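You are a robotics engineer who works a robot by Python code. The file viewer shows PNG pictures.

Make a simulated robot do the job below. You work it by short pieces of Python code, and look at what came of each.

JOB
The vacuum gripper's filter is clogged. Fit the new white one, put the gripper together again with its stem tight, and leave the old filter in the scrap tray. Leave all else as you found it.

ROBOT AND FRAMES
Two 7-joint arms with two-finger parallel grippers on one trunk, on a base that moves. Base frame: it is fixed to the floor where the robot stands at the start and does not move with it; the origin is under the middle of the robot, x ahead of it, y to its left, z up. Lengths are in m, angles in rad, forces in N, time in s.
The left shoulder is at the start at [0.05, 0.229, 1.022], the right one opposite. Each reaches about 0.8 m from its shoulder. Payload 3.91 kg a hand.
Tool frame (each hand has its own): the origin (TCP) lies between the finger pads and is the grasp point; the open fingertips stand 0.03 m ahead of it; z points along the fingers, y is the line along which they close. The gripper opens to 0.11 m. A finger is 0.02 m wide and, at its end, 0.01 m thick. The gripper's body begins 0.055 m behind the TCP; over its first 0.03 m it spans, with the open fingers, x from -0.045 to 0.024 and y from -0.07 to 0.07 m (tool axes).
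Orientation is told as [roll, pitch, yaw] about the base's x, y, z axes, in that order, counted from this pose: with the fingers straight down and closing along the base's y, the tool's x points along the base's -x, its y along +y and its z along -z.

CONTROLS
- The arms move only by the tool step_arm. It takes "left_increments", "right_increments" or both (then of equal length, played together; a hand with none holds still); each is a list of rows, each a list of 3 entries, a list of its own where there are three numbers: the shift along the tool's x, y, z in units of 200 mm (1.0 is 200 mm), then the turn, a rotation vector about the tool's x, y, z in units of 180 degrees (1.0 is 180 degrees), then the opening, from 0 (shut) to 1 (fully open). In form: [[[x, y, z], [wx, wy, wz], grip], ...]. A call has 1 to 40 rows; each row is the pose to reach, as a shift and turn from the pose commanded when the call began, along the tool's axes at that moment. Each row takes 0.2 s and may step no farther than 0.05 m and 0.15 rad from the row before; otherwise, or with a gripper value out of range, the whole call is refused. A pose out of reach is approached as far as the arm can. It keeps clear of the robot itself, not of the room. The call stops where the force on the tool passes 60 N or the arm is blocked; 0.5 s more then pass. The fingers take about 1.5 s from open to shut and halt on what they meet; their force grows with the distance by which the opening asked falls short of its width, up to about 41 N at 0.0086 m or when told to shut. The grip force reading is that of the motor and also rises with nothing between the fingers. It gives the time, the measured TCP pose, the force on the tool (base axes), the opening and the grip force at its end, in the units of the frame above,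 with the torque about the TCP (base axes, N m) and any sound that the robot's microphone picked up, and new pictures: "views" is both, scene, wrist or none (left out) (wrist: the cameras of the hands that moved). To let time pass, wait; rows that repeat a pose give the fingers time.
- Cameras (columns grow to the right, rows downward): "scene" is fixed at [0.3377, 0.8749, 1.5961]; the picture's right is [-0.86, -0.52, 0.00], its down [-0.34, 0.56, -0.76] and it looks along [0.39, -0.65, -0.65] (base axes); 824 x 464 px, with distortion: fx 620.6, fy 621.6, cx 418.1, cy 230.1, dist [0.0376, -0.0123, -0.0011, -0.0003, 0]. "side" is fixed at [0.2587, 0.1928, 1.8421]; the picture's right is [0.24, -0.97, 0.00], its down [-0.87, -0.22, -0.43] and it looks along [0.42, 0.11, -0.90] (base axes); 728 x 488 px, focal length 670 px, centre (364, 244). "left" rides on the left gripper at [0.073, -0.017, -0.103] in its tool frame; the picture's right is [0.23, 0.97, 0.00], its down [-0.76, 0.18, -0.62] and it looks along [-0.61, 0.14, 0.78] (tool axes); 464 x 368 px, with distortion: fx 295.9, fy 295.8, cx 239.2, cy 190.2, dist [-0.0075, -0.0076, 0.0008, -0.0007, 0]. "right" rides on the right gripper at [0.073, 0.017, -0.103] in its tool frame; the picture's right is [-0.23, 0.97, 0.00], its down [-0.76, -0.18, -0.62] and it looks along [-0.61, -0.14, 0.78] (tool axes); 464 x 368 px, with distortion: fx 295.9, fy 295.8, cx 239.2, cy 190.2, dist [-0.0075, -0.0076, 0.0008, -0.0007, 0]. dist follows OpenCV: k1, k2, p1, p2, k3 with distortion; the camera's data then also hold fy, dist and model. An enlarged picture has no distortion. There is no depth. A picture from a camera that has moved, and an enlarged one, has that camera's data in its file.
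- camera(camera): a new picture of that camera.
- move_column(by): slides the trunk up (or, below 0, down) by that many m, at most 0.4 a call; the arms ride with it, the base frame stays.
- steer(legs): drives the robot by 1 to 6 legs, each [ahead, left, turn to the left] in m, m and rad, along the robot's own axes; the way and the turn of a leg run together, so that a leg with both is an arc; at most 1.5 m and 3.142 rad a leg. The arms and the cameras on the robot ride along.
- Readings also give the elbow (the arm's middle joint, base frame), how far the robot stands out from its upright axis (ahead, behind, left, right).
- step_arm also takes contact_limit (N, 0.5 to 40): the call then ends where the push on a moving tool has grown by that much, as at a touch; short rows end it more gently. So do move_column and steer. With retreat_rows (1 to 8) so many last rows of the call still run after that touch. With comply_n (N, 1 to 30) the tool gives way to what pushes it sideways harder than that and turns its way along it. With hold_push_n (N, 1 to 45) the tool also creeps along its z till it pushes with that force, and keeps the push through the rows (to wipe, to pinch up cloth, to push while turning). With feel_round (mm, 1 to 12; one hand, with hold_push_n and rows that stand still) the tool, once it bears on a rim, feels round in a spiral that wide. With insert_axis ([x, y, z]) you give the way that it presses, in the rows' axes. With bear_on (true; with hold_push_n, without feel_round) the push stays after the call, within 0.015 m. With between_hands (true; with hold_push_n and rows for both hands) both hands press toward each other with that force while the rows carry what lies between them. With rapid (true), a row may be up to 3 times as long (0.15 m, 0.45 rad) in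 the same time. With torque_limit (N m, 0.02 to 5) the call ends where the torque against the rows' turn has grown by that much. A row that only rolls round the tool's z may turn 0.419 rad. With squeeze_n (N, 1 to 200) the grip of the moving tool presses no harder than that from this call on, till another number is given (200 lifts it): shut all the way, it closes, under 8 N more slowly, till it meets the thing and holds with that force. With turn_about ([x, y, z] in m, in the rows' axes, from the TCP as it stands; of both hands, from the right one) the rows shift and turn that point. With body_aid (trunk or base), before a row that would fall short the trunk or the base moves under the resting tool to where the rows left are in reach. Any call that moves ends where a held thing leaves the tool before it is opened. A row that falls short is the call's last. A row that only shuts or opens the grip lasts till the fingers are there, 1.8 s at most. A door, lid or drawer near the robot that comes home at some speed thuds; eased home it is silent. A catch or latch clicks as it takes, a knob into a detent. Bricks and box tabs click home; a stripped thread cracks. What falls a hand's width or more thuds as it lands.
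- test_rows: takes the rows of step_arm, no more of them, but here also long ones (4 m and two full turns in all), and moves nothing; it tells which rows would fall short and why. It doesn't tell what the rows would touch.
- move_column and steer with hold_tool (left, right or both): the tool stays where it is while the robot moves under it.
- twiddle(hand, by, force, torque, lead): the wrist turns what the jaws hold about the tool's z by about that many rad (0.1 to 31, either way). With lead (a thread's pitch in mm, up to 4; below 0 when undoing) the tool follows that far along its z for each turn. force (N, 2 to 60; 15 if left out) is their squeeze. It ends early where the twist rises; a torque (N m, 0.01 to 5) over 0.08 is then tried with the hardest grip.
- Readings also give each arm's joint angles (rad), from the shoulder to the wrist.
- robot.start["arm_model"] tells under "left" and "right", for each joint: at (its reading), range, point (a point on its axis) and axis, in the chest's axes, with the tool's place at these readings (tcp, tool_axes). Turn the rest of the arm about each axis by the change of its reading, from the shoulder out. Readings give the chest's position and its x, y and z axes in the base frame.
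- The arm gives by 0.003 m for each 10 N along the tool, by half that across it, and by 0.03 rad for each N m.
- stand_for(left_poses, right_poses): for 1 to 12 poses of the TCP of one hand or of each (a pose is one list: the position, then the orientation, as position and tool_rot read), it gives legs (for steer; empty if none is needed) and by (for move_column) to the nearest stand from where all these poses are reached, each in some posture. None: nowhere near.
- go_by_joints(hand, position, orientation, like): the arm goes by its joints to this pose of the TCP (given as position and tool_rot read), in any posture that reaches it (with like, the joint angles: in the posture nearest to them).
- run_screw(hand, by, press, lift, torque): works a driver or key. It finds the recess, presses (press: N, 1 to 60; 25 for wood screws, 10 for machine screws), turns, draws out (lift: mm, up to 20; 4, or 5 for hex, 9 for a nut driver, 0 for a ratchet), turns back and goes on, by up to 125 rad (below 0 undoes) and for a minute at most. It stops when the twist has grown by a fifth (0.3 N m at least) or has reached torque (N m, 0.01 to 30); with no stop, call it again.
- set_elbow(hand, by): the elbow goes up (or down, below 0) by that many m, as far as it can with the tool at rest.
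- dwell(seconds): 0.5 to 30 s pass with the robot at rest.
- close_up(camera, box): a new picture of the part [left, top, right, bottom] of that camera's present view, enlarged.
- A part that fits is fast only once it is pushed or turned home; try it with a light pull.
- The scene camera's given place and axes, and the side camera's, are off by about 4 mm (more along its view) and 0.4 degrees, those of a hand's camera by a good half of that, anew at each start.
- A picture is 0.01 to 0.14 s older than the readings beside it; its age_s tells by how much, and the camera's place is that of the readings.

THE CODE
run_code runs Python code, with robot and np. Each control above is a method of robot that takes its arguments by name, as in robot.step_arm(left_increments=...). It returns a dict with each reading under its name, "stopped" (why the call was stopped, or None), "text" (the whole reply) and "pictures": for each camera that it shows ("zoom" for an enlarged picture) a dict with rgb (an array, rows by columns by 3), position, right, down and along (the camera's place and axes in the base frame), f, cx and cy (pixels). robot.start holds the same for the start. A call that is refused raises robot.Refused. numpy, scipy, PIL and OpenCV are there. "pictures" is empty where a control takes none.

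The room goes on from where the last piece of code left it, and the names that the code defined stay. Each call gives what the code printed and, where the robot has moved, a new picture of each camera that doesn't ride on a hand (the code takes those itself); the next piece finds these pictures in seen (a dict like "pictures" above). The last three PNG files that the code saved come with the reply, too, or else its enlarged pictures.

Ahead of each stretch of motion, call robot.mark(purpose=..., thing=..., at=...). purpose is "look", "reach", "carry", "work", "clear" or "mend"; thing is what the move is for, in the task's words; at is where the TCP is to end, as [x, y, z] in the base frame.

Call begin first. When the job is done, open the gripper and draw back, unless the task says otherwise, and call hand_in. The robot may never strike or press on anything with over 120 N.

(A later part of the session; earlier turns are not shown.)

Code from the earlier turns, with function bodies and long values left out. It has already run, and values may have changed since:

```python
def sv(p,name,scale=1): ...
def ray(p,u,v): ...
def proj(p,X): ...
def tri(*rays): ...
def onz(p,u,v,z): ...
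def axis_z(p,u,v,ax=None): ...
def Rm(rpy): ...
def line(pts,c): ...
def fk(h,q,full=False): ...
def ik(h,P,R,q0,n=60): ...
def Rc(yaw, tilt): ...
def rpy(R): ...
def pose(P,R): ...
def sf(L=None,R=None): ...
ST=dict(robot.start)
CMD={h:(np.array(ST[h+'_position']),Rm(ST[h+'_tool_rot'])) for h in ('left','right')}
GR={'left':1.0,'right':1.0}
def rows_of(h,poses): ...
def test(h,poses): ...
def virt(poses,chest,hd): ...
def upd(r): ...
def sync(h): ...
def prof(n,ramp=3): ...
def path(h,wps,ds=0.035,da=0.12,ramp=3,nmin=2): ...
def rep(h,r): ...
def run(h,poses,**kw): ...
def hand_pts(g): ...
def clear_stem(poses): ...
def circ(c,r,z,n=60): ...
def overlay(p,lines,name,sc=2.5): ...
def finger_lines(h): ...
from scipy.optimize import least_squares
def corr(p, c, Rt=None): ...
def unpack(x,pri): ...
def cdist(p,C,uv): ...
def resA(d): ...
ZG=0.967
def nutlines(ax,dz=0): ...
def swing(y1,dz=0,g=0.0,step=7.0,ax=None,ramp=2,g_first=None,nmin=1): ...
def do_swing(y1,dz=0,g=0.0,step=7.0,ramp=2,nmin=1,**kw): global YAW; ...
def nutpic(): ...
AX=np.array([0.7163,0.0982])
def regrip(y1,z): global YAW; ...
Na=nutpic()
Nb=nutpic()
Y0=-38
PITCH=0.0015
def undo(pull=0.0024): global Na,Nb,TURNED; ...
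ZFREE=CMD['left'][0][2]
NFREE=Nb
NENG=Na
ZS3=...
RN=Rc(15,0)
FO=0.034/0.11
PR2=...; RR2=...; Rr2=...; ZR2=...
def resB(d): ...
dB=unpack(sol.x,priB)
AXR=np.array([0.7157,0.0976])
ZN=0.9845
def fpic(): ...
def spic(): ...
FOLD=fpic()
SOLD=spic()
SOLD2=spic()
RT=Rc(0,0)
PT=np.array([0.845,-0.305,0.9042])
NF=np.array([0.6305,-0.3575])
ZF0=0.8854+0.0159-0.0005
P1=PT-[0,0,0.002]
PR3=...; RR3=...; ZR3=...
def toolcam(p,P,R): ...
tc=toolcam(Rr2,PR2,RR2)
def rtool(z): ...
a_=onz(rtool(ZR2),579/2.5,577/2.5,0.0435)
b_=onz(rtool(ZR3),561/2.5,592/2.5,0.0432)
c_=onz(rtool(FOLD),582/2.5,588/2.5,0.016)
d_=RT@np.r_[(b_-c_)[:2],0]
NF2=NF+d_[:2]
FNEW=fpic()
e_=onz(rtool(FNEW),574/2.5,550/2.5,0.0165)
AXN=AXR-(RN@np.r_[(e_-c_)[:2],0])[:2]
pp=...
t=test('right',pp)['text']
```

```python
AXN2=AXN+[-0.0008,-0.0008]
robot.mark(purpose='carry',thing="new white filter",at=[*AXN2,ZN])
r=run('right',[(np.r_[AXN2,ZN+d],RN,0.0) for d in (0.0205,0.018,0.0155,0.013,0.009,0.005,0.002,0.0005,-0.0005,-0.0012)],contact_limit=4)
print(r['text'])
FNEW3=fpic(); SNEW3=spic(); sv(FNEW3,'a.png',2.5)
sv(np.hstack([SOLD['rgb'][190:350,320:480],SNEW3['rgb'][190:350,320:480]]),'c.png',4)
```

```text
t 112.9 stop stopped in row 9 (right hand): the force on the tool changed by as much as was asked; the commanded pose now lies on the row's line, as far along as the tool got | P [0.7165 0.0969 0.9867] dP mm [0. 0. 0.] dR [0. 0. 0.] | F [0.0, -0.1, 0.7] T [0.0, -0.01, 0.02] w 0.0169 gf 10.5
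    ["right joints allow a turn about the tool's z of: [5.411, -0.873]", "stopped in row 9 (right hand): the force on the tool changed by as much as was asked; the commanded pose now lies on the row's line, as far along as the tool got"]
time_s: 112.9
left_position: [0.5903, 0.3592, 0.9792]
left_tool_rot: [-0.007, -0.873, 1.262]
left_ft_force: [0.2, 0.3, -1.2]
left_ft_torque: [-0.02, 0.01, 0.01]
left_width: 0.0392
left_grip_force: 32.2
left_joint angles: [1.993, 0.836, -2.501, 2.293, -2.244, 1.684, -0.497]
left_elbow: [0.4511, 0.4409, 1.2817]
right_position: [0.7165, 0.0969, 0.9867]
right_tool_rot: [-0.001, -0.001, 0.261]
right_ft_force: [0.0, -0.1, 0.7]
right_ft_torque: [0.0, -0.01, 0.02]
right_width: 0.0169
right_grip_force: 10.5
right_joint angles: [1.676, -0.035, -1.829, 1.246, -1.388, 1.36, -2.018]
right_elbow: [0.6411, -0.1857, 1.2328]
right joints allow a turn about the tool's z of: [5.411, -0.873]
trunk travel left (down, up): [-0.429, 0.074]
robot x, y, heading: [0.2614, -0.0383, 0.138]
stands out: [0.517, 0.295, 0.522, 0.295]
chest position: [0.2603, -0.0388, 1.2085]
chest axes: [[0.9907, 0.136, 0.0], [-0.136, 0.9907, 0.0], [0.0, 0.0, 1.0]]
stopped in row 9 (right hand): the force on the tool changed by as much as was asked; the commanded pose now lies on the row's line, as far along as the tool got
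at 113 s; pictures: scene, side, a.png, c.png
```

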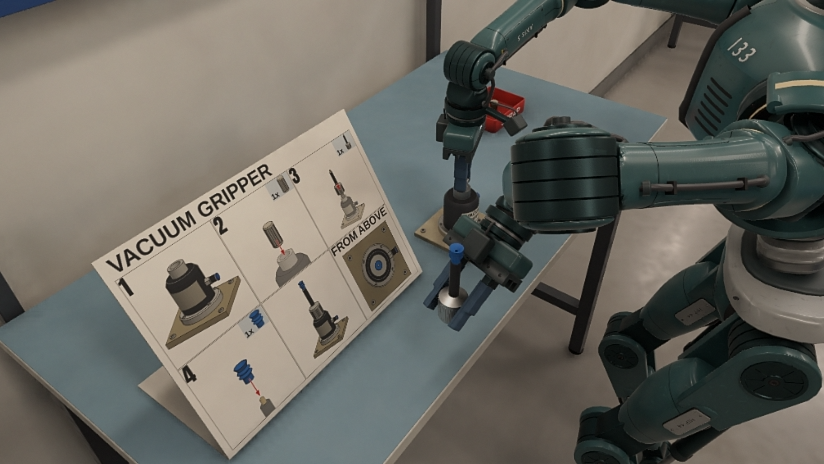

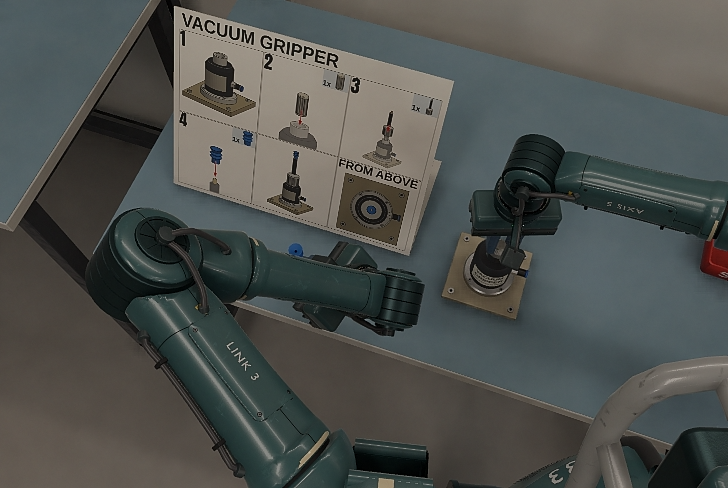

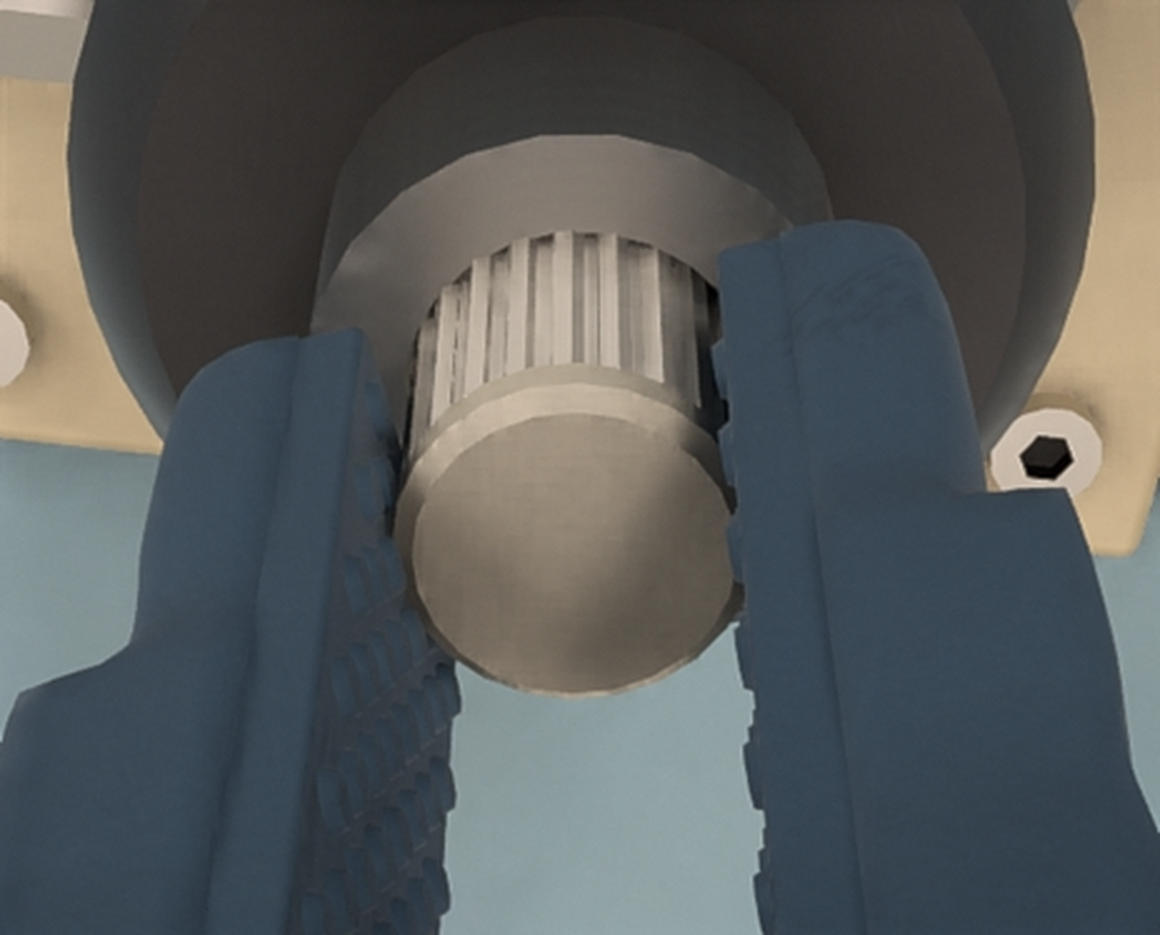

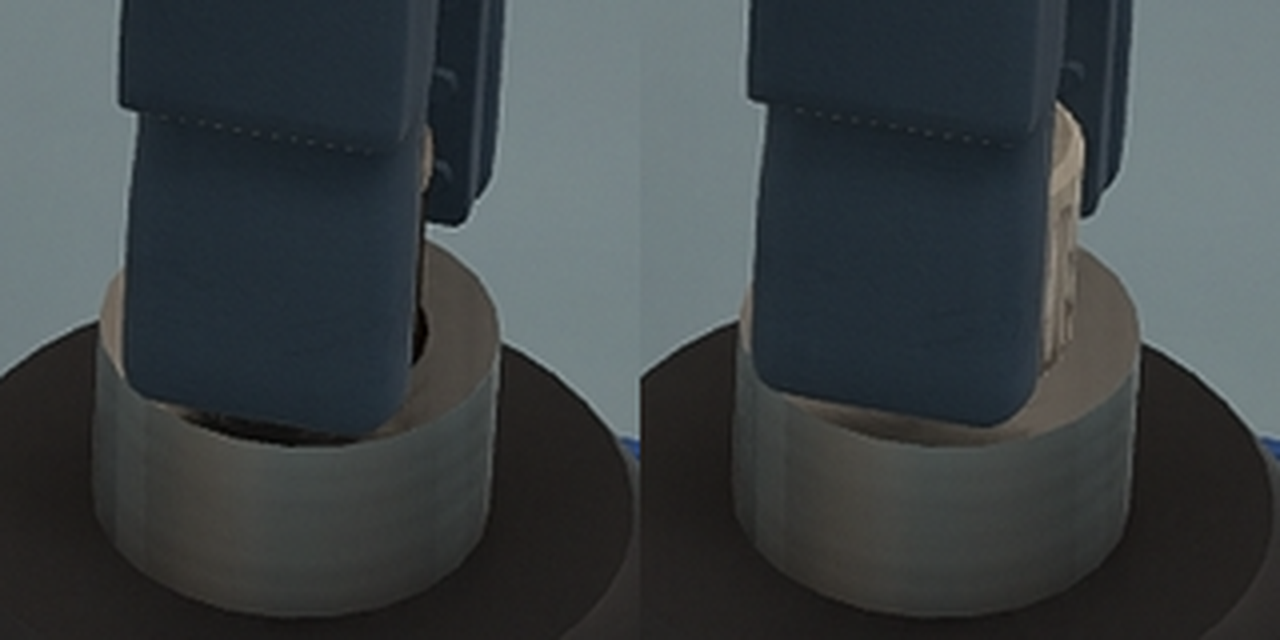

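```python
P,R=CMD['right']; RP_=np.array([0.61,-0.26,1.12])
robot.mark(purpose='clear',thing="new white filter",at=RP_.tolist())
GR['right']=FO
pp=[(P,R,FO)]+path('right',[(P+[0,0,0.035],R,FO),(P+[-0.015,-0.05,0.085],R,0.4),(RP_,Rc(8,0),0.6)])
r=run('right',pp)
ZS5=robot.close_up(camera='scene',box=[425,145,505,225])['pictures']['zoom']
sv(np.hstack([ZS3['rgb'][160:320,320:480],ZS5['rgb'][160:320,320:480]]),'a.png',4)
sv(robot.close_up(camera='side',box=[455,200,545,290])['pictures']['zoom'],'b.png',1.3)
```

```text
t 116.9 stop None | P [ 0.6097 -0.2604  1.1213] dP mm [-0.3 -0.4  1.3] dR [0.004 0.003 0.005] | F [0.7, -0.1, 0.4] T [0.0, 0.02, -0.02] w 0.0672 gf 0.1
    ["right joints allow a turn about the tool's z of: [5.061, -0.873]"]
at 117 s; pictures: scene, side, a.png, b.png
```

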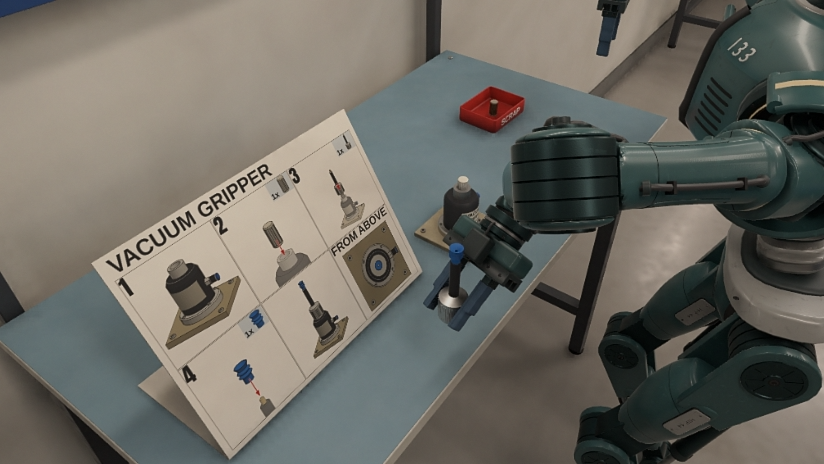

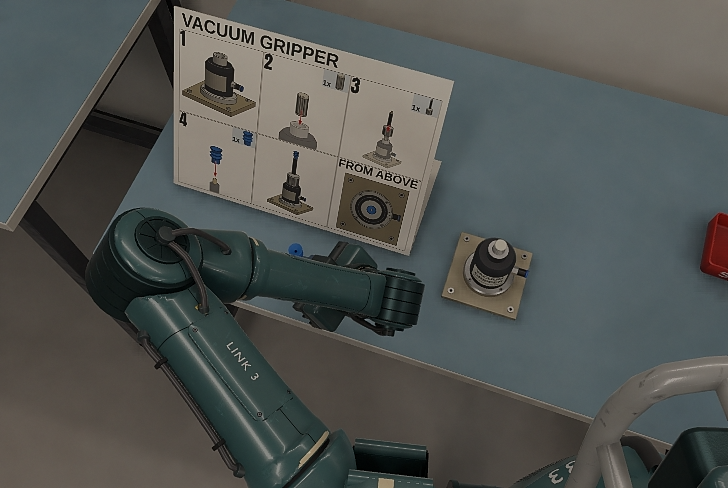

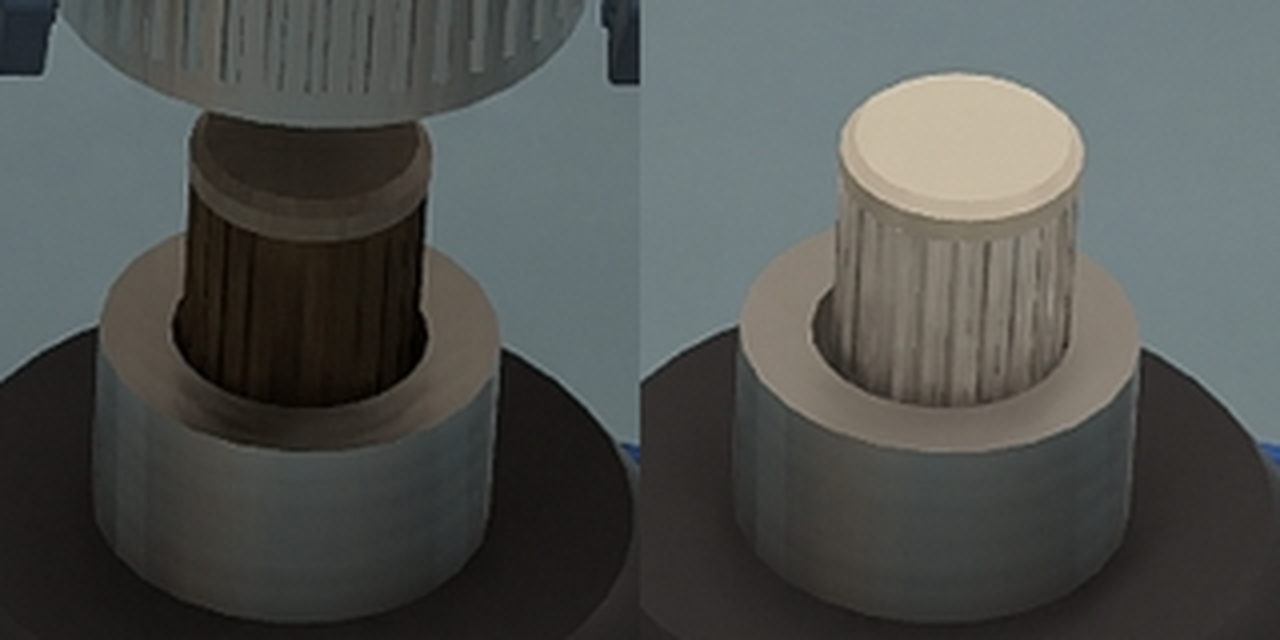

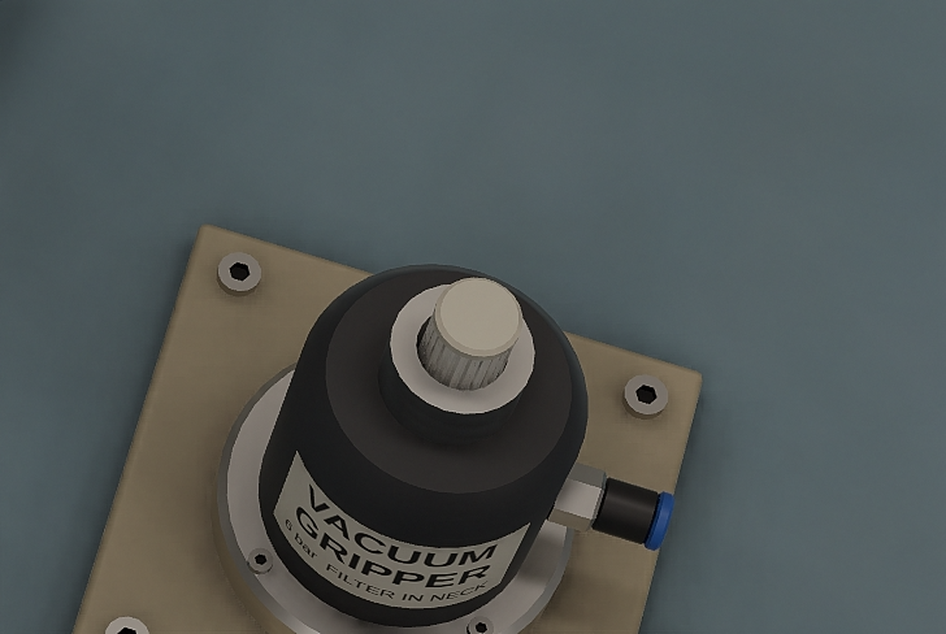

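```python
R120=Rc(120,50)
pl=path('left',[([0.655,0.23,1.03],Rc(96,50),0.0),(np.r_[AX+[-0.004,0.01],1.032],Rc(119,50),0.0),(np.r_[AX,ZFREE+0.04],R120,0.0)])+[(np.r_[AX,ZFREE+d],R120,0.0) for d in (0.033,0.026,0.02,0.015,0.012)]
t=test('left',pl)['text']; print(t,len(pl))
if 'every' in t:
    robot.mark(purpose='carry',thing="stem",at=[*AX,ZFREE])
    r=run('left',pl); print(r['left_joint angles'],r['left_elbow'],r['chest position'])
    Nc=nutpic(); sv(np.hstack([NFREE['rgb'],Nc['rgb']]),'a.png',1.6)
    ZL5=robot.close_up(camera='left',box=[170,20,350,163])['pictures']['zoom']; sv(ZL5,'b.png',2.5)
    ZS6=robot.close_up(camera='scene',box=[425,145,505,225])['pictures']['zoom']; sv(ZS6['rgb'][100:350,280:520],'c.png',3.5)
```

```text
every row is in reach 16
t 120.4 stop None | P [0.7162 0.0973 0.987 ] dP mm [-0.1 -0.9  1.4] dR [-0.001 -0.004  0.001] | F [0.0, 1.4, -1.2] T [0.0, 0.01, 0.02] w 0.0392 gf 31.6
    ["left joints allow a turn about the tool's z of: [2.793, -3.316]"]
[1.676, -0.194, -2.218, 0.915, -1.237, 1.979, -0.225] [0.5877, 0.1608, 1.2282] [0.2603, -0.0388, 1.2085]
at 120 s; pictures: scene, side, a.png, b.png, c.png
```

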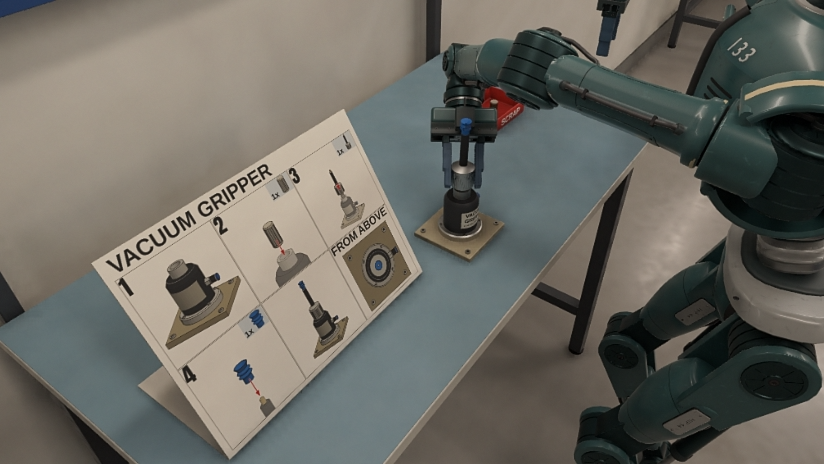

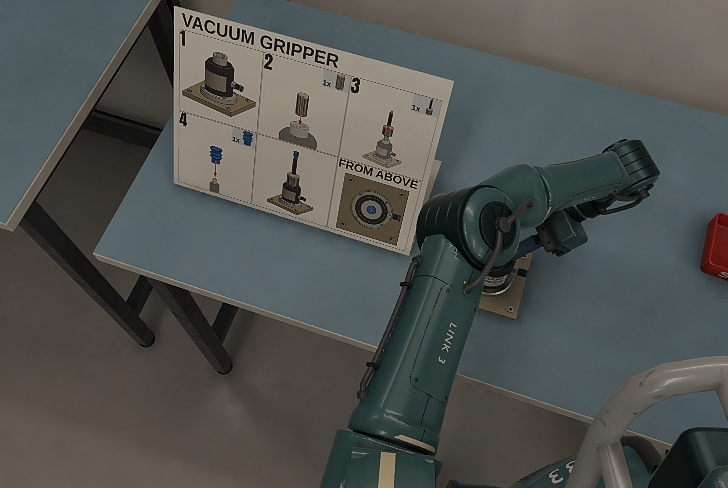

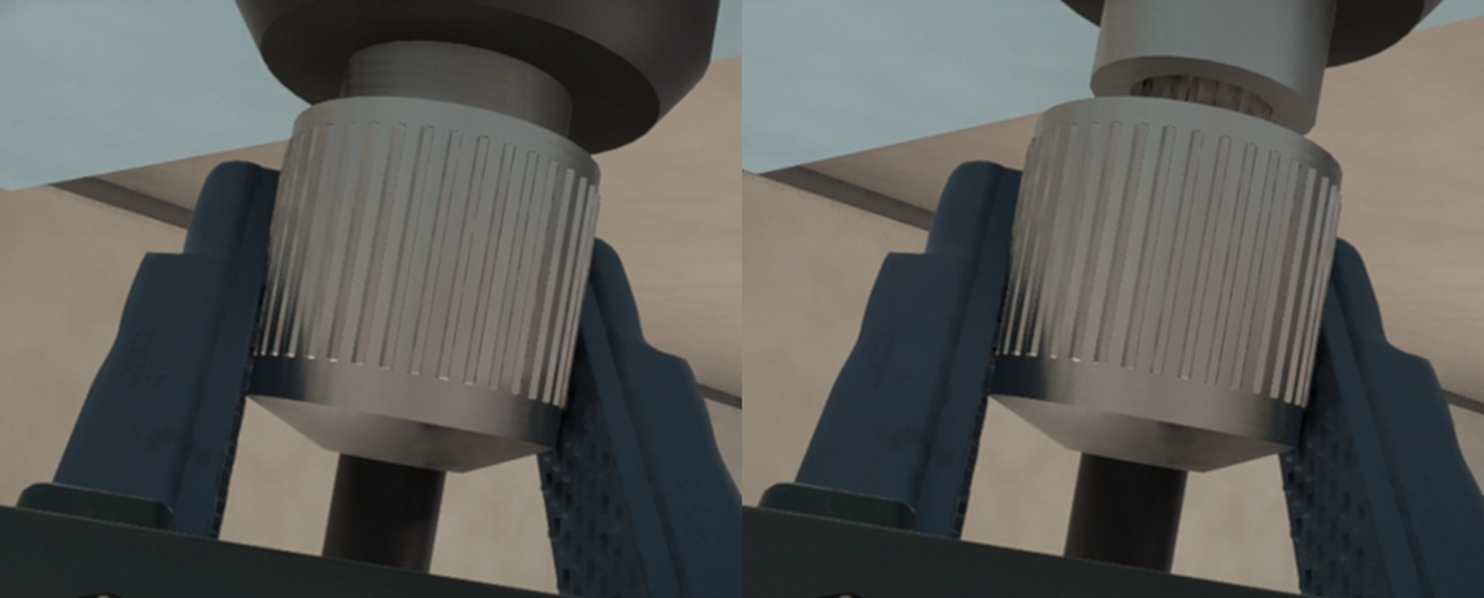

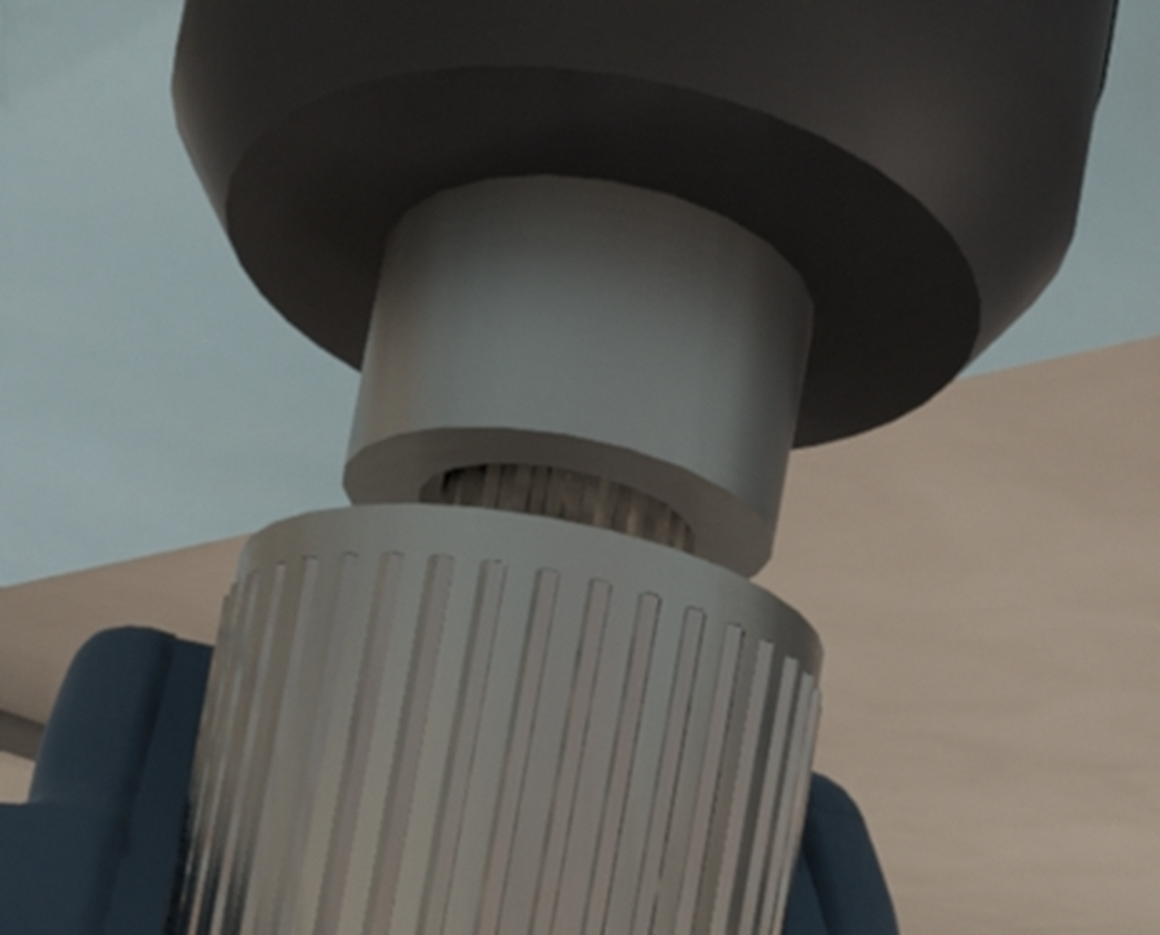

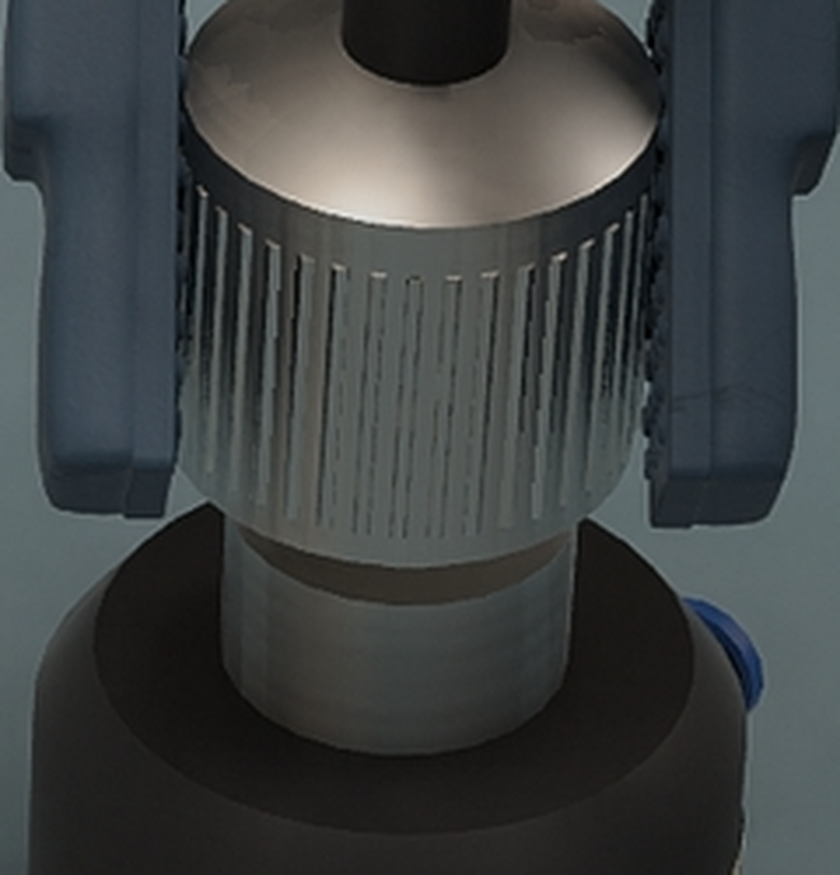

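```python
RL5=Rm(ST['left_tool_rot'])
def f(x):
    out=[]; ax=dB['ax']; n_=ax+x[:2]; zb=0.9506+x[2]
    p=corr(corr(ZL5,dB['lc'],RL5),np.r_[x[3:6],0,0,0])
    out+=list(2.5*cdist(p,circ(ax,.015,.9506,240),np.array([(343,480),(773,555),(480,427),(600,440),(700,478),(400,436)])/2.5))
    out+=list(2.5*cdist(p,circ(ax,.015,.9346+x[9],240),np.array([(540,174),(450,186),(700,208),(813,312),(780,262)])/2.5))
    out+=list(2.5*cdist(p,circ(n_,.02,zb,240),np.array([(241,552),(823,652),(400,504),(300,515),(550,518),(700,557),(790,600)])/2.5))
    p=corr(corr(ZS6,dB['sc']),np.r_[x[6:9],0,0,0]); o=np.array([280,100])
    out+=list(3.5*cdist(p,circ(ax,.015,.9506,240),o+np.array([(400,604),(300,587),(500,587),(245,550),(555,552)])/3.5))
    out+=list(3.5*cdist(p,circ(ax,.015,.9346+x[9],240),o+np.array([(221,650),(571,660),(396,754)])/3.5))
    out+=list(3.5*cdist(p,circ(n_,.02,zb,240),o+np.array([(410,567),(222,510),(580,520),(300,551),(510,552)])/3.5))
    out+=list(3.5*cdist(p,circ(n_,.02,zb+.0352,240),o+np.array([(184,85),(661,95),(420,227)])/3.5))
    return np.r_[np.array(out)/1.5,x[3:]/0.002]
s=least_squares(f,np.r_[0,0,0.006,np.zeros(7)],x_scale=0.001); print((s.x*1000).round(2),s.fun.round(1))
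```

```text
[ 0.79 -0.44  7.32  3.22  0.59  0.15 -0.54  1.01  0.45 -0.06] [-2.2  1.5 -0.   1.3 -1.2 -1.2  1.5  1.7 -0.5  1.1 -3.   1.3 -1.9 -0.5
 -0.6 -0.5  0.4  2.  -0.8  2.8 -2.2  3.5 -2.  -0.7  3.1 -0.5  0.3 -0.9
 -1.3  0.8 -1.1 -2.2  0.8  1.5  1.6  0.3  0.1 -0.3  0.5  0.2 -0. ]
at 120 s; pictures: none, as the robot has not moved
```

```python
AXS=AX+[-0.0007,0.0001]
robot.mark(purpose='carry',thing="stem",at=[*AXS,ZFREE-0.002])
pp=[(np.r_[AXS,ZFREE+d],R120,0.0) for d in (0.009,0.006,0.004,0.002,0.0005,-0.001,-0.002,-0.003,-0.0037)]
r=run('left',pp,contact_limit=6)
if r['stopped']: CMD['left']=(np.r_[AXS,CMD['left'][0][2]],R120)
Nd=nutpic(); sv(np.hstack([NFREE['rgb'],Nd['rgb']]),'a.png',1.6)
```

```text
t 122.5 stop None | P [0.7159 0.0984 0.9716] dP mm [0.3 0.1 1.7] dR [-0.    -0.005 -0.003] | F [0.8, -0.5, 3.3] T [-0.1, 0.05, 0.0] w 0.0392 gf 32.4
    ["left joints allow a turn about the tool's z of: [2.793, -3.316]"]
at 123 s; pictures: scene, side, a.png
```

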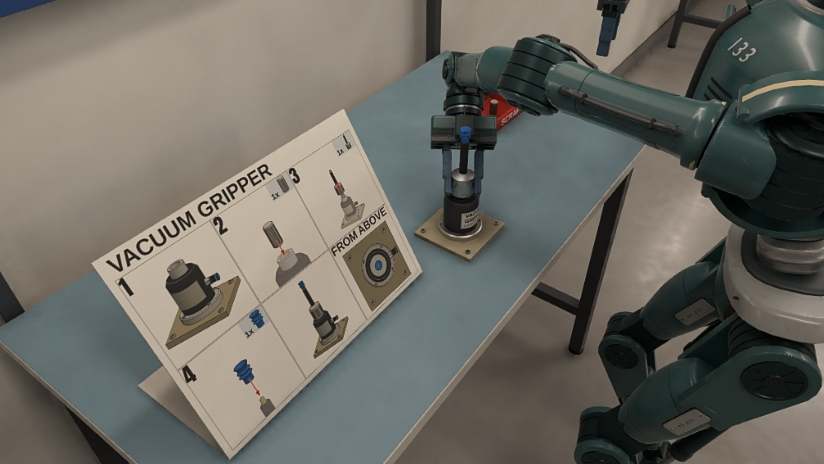

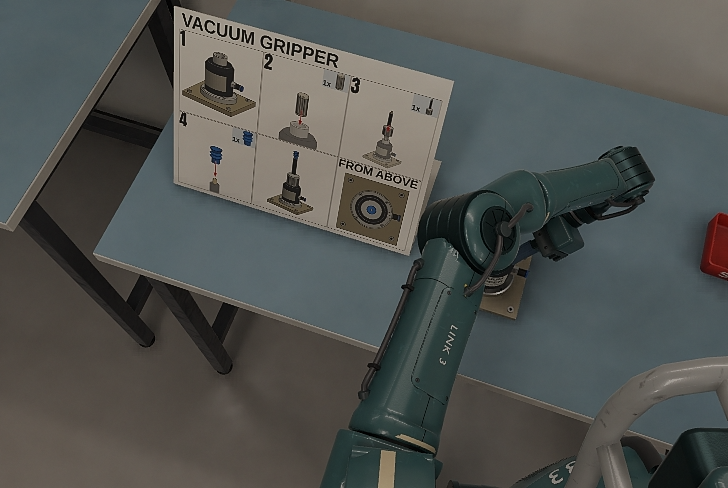

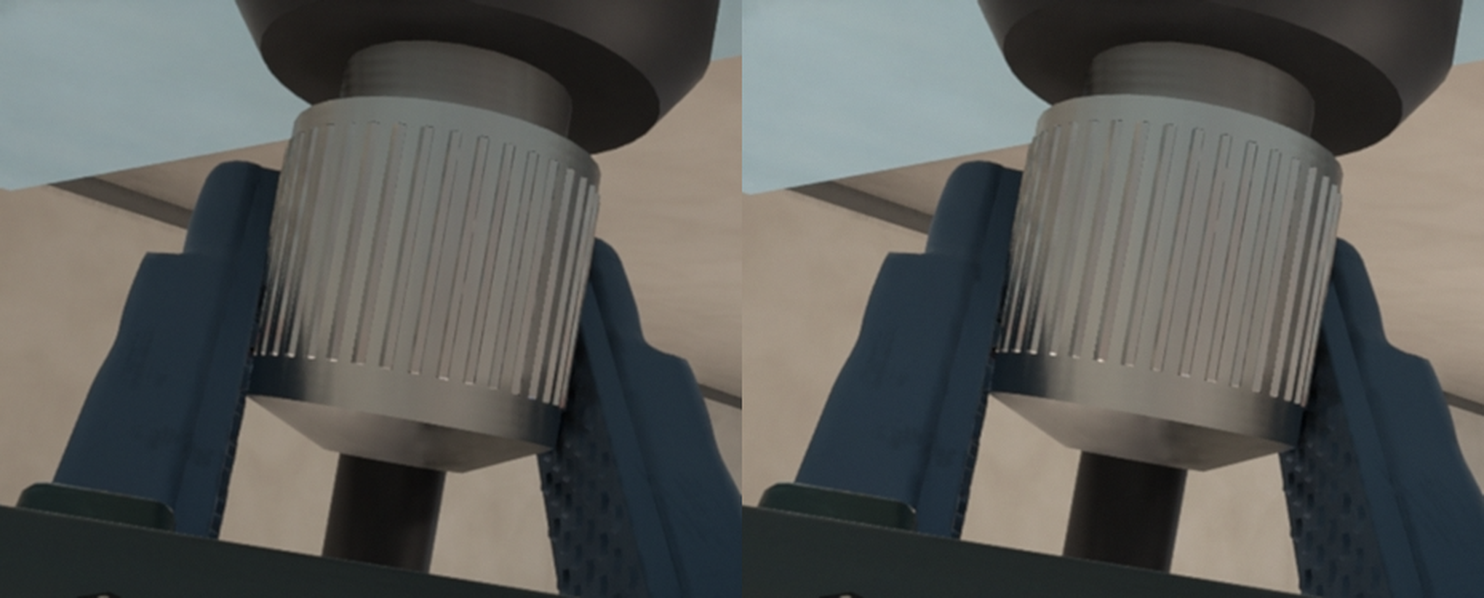

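```python
YAW=120.; IN=0.
robot.mark(purpose='work',thing="stem (screw on)",at=[*AX,0.970])
r=do_swing(Y0,dz=-PITCH*158/360-0.0003,step=7.5,torque_limit=0.3); IN+=120-YAW
Ne=nutpic(); sv(np.hstack([NENG['rgb'],Ne['rgb']]),'a.png',1.6)
```

```text
t 127.5 stop None | P [0.7157 0.0968 0.972 ] dP mm [-0.6 -1.4  3. ] dR [-0.006 -0.006 -0.001] | F [-1.7, 2.4, 3.9] T [0.02, 0.06, 0.04] w 0.0392 gf 32.4
    ["left joints allow a turn about the tool's z of: [1.396, -6.283]"]
    yaw -38 [1.805, 0.714, -2.272, 2.082, -2.817, 0.452, -1.689] [0.4909, 0.4175, 1.2547] 1.2096
at 128 s; pictures: scene, side, a.png
```

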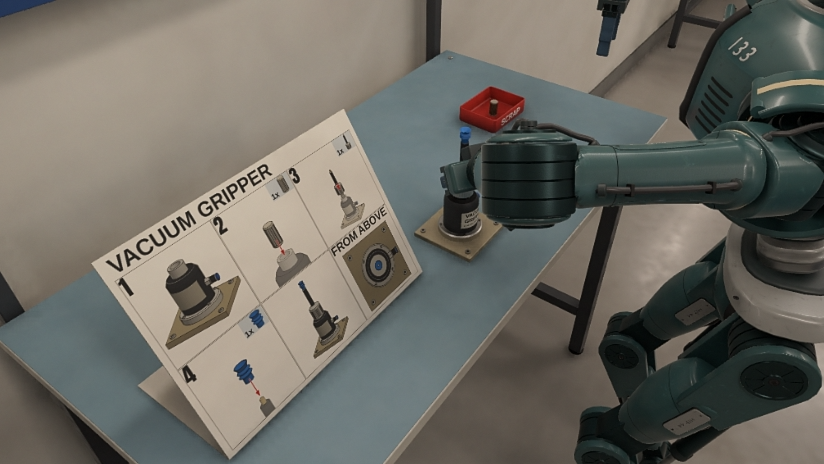

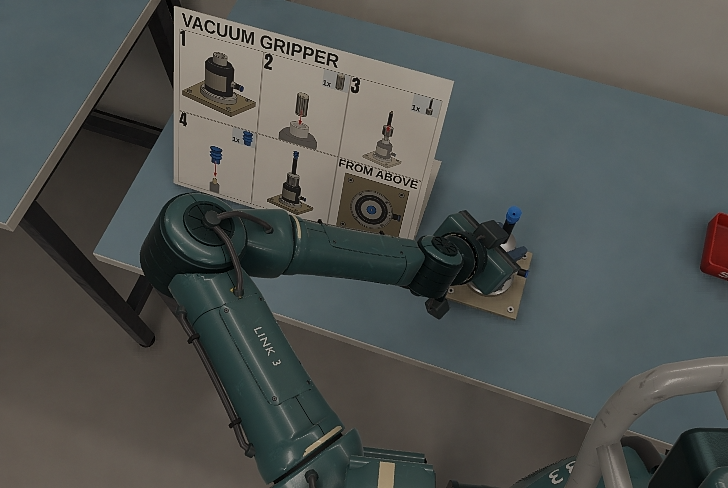

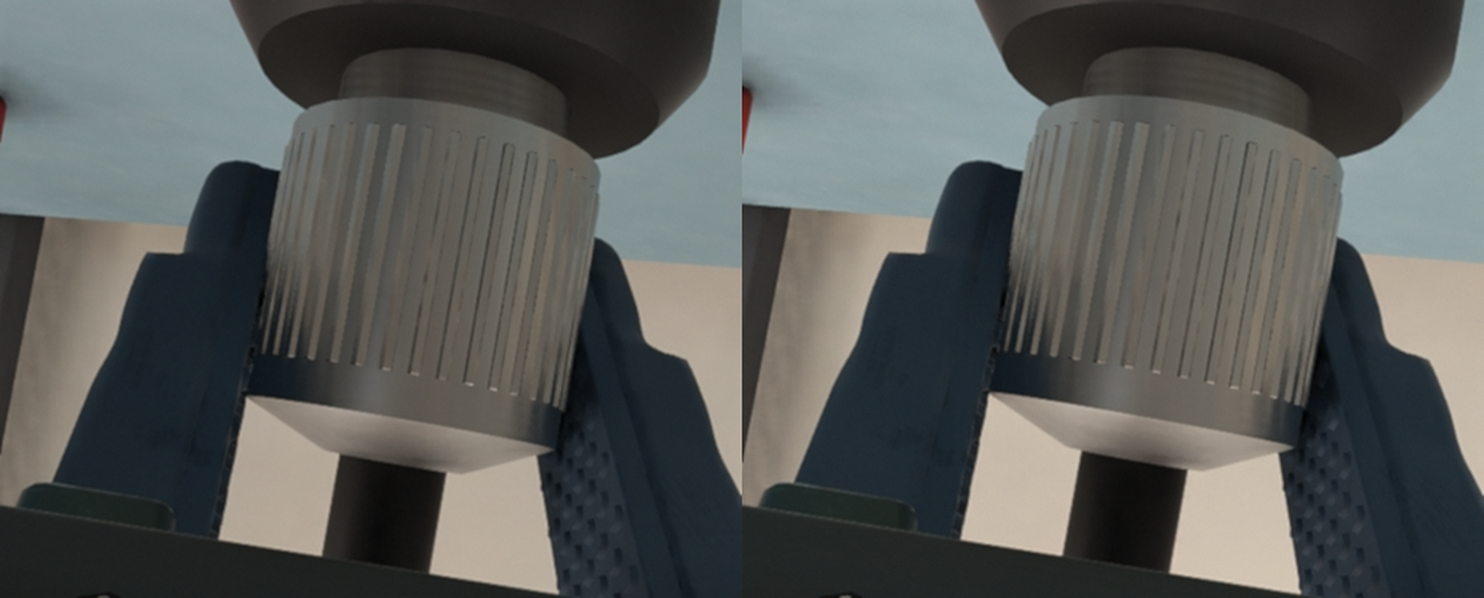

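```python
YA,YB=122,-42
print(test('left',[(np.r_[AX,0.969],Rc(y,50),0.3) for y in list(np.linspace(-30,YA,10))+list(np.linspace(110,YB,10))])['text'])
def doup(y1=None):
    global IN,Na,Nb
    y1=YB if y1 is None else y1
    z=ZG-0.0005+PITCH*(1112-IN)/360
    robot.mark(purpose='work',thing="stem (screw on)",at=[AX[0],AX[1],z-0.0007])
    r=regrip(YA,z); Na=nutpic()
    if r['stopped'] or np.linalg.norm(r['left_ft_force'])>10: return False
    r=do_swing(y1,dz=-PITCH*(YA-y1)/360-0.0004,step=8.2,torque_limit=0.3); IN+=YA-YAW
    Nb=nutpic(); sv(np.hstack([Na['rgb'],Nb['rgb']]),'a.png',1.6); print('IN',IN)
    return not r['stopped'] and np.linalg.norm(r['left_ft_force'])<10
for i in range(2):
    if not doup(): break
```

```text
every row is in reach
t 134.2 stop None | P [0.7157 0.0968 0.9716] dP mm [-0.6 -1.4  1.1] dR [-0.001 -0.001 -0.   ] | F [-1.4, -1.3, 0.3] T [-0.09, 0.17, -0.04] w 0.0388 gf 32.4
    ["left joints allow a turn about the tool's z of: [2.793, -3.316]"]
    yaw 122 [1.599, -0.182, -2.143, 0.864, -1.318, 2.018, -0.204] [0.589, 0.1663, 1.2055] 1.2078
t 138.7 stop None | P [0.7156 0.0968 0.9706] dP mm [-0.7 -1.4  1.2] dR [-0.006 -0.004 -0.   ] | F [-2.6, -0.3, 2.1] T [-0.03, 0.03, -0.06] w 0.0388 gf 32.5
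    ["left joints allow a turn about the tool's z of: [1.222, -6.283]"]
    yaw -42 [1.742, 0.763, -2.19, 2.059, -2.656, 0.394, -1.948] [0.4812, 0.4243, 1.2351] 1.2083
IN 322.0
t 144.7 stop None | P [0.7155 0.097  0.9704] dP mm [-0.8 -1.2  0.6] dR [-0.003 -0.005  0.003] | F [-4.4, -1.5, -0.5] T [0.07, -0.07, -0.04] w 0.0389 gf 32.3
    ["left joints allow a turn about the tool's z of: [2.793, -3.316]"]
    yaw 122 [1.592, -0.175, -2.122, 0.867, -1.339, 2.025, -0.197] [0.5885, 0.1653, 1.2015] 1.2067
t 149.4 stop None | P [0.7165 0.0976 0.9693] dP mm [ 0.2 -0.6  0.6] dR [-0.007 -0.005  0.004] | F [-2.3, 1.1, 0.1] T [-0.13, 0.2, -0.03] w 0.0389 gf 32.7
    ["left joints allow a turn about the tool's z of: [1.222, -6.283]"]
    yaw -42 [1.74, 0.757, -2.197, 2.054, -2.677, 0.393, -1.925] [0.4829, 0.4251, 1.2398] 1.212
IN 486.0
at 149 s; pictures: scene, side, a.png
```

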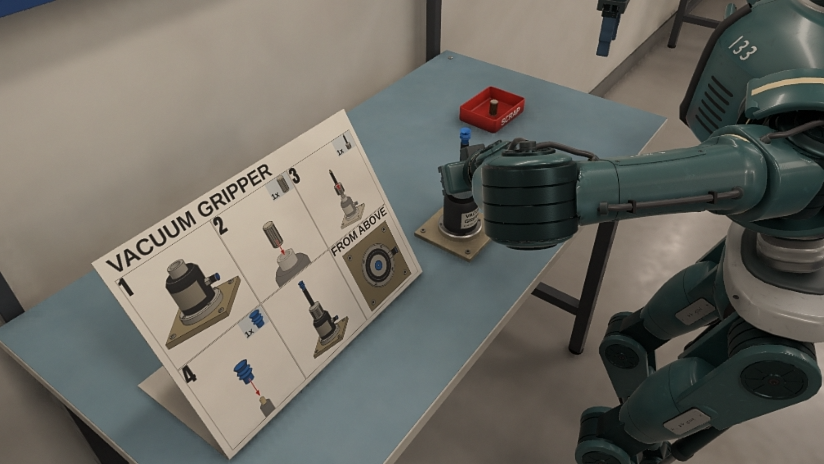

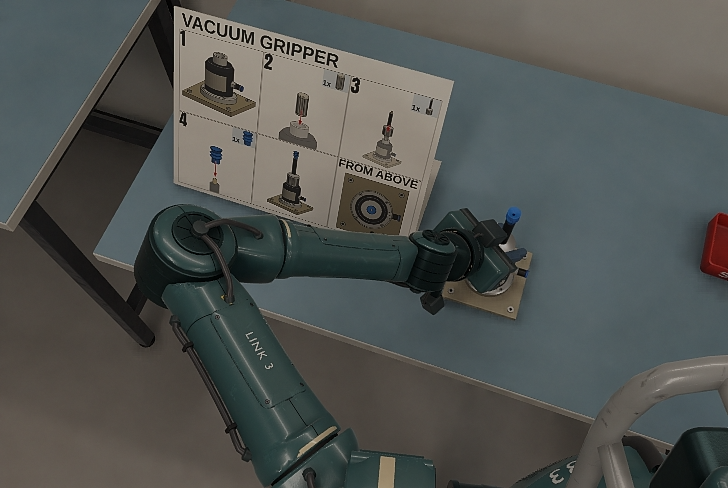

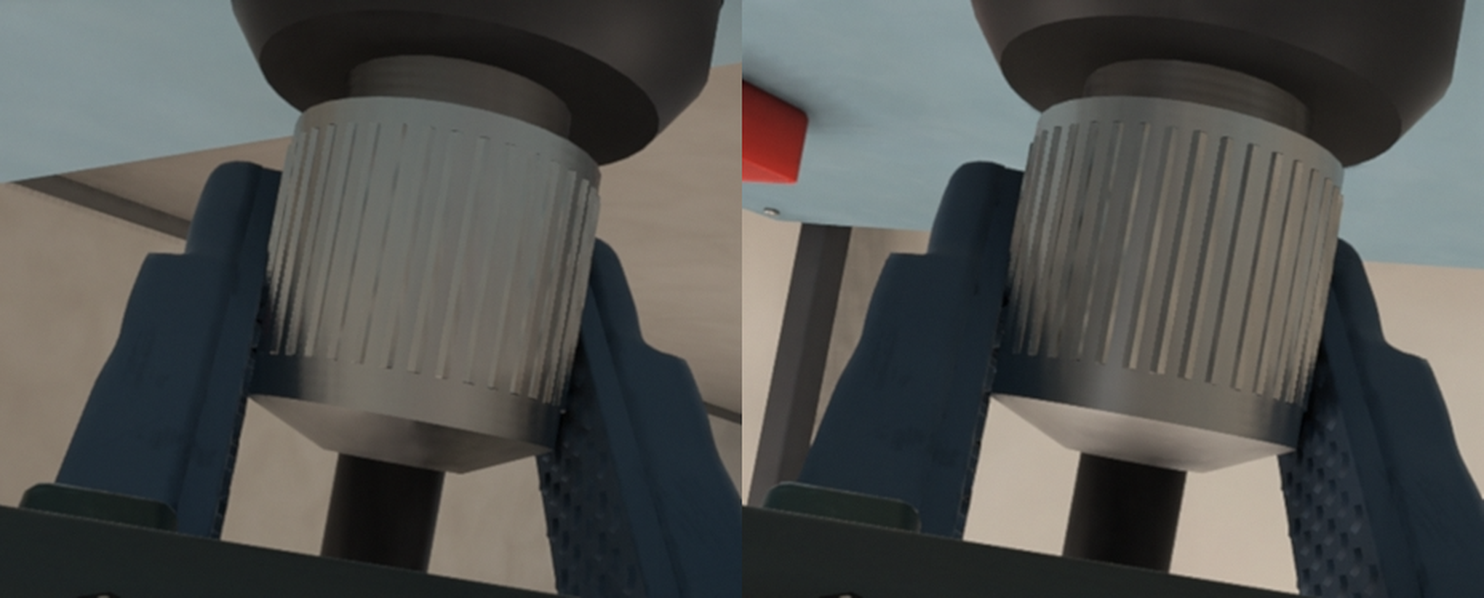

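```python
AX=AX+[-0.0005,-0.0001]
for i in range(3):
    if not doup(): break
```

```text
t 155.3 stop None | P [0.7162 0.098  0.9697] dP mm [ 0.4 -0.1  0.6] dR [-0.001 -0.005 -0.001] | F [0.8, 0.1, -0.4] T [0.02, -0.01, 0.01] w 0.0394 gf 32.6
    ["left joints allow a turn about the tool's z of: [2.793, -3.316]"]
    yaw 122 [1.587, -0.176, -2.126, 0.867, -1.342, 2.019, -0.197] [0.5855, 0.1689, 1.2048] 1.2092
t 159.9 stop None | P [0.7164 0.0976 0.9692] dP mm [ 0.6 -0.5  1.2] dR [-0.008 -0.006 -0.006] | F [1.0, -0.3, 2.2] T [0.01, 0.09, -0.04] w 0.0393 gf 32.3
    ["left joints allow a turn about the tool's z of: [1.222, -6.283]"]
    yaw -42 [1.751, 0.759, -2.206, 2.056, -2.676, 0.382, -1.925] [0.4812, 0.4269, 1.2397] 1.2072
IN 650.0
t 166.0 stop None | P [0.7165 0.0975 0.9689] dP mm [ 0.7 -0.6  0.5] dR [ 0.001 -0.005  0.001] | F [0.4, 0.6, 0.2] T [0.02, 0.0, -0.01] w 0.0386 gf 32.8
    ["left joints allow a turn about the tool's z of: [2.793, -3.316]"]
    yaw 122 [1.583, -0.182, -2.129, 0.855, -1.34, 2.021, -0.199] [0.5876, 0.1615, 1.1996] 1.2112
t 170.6 stop None | P [0.7159 0.0982 0.9691] dP mm [0.1 0.1 1.8] dR [-0.009 -0.006 -0.005] | F [-0.7, -0.1, 3.6] T [-0.01, 0.03, 0.07] w 0.0386 gf 32.8
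    ["left joints allow a turn about the tool's z of: [1.222, -6.283]"]
    yaw -42 [1.754, 0.757, -2.211, 2.056, -2.683, 0.379, -1.916] [0.4842, 0.4265, 1.2396] 1.2086
IN 814.0
t 176.4 stop None | P [0.7157 0.0985 0.9689] dP mm [-0.1  0.4  1.2] dR [-0.004 -0.006  0.002] | F [-0.7, -0.2, 0.1] T [0.0, -0.02, 0.01] w 0.039 gf 32.8
    ["left joints allow a turn about the tool's z of: [2.793, -3.316]"]
    yaw 122 [1.587, -0.176, -2.135, 0.866, -1.332, 2.012, -0.195] [0.5873, 0.1669, 1.2059] 1.2101
t 181.1 stop None | P [0.7164 0.0982 0.969 ] dP mm [0.6 0.1 2.3] dR [-0.007 -0.004 -0.001] | F [2.0, -1.6, 1.6] T [0.01, 0.12, 0.05] w 0.0388 gf 32.0
    ["left joints allow a turn about the tool's z of: [1.222, -6.283]"]
    yaw -42 [1.74, 0.759, -2.196, 2.054, -2.674, 0.389, -1.93] [0.4841, 0.4253, 1.2348] 1.2072
IN 978.0
at 181 s; pictures: scene, side, a.png
```

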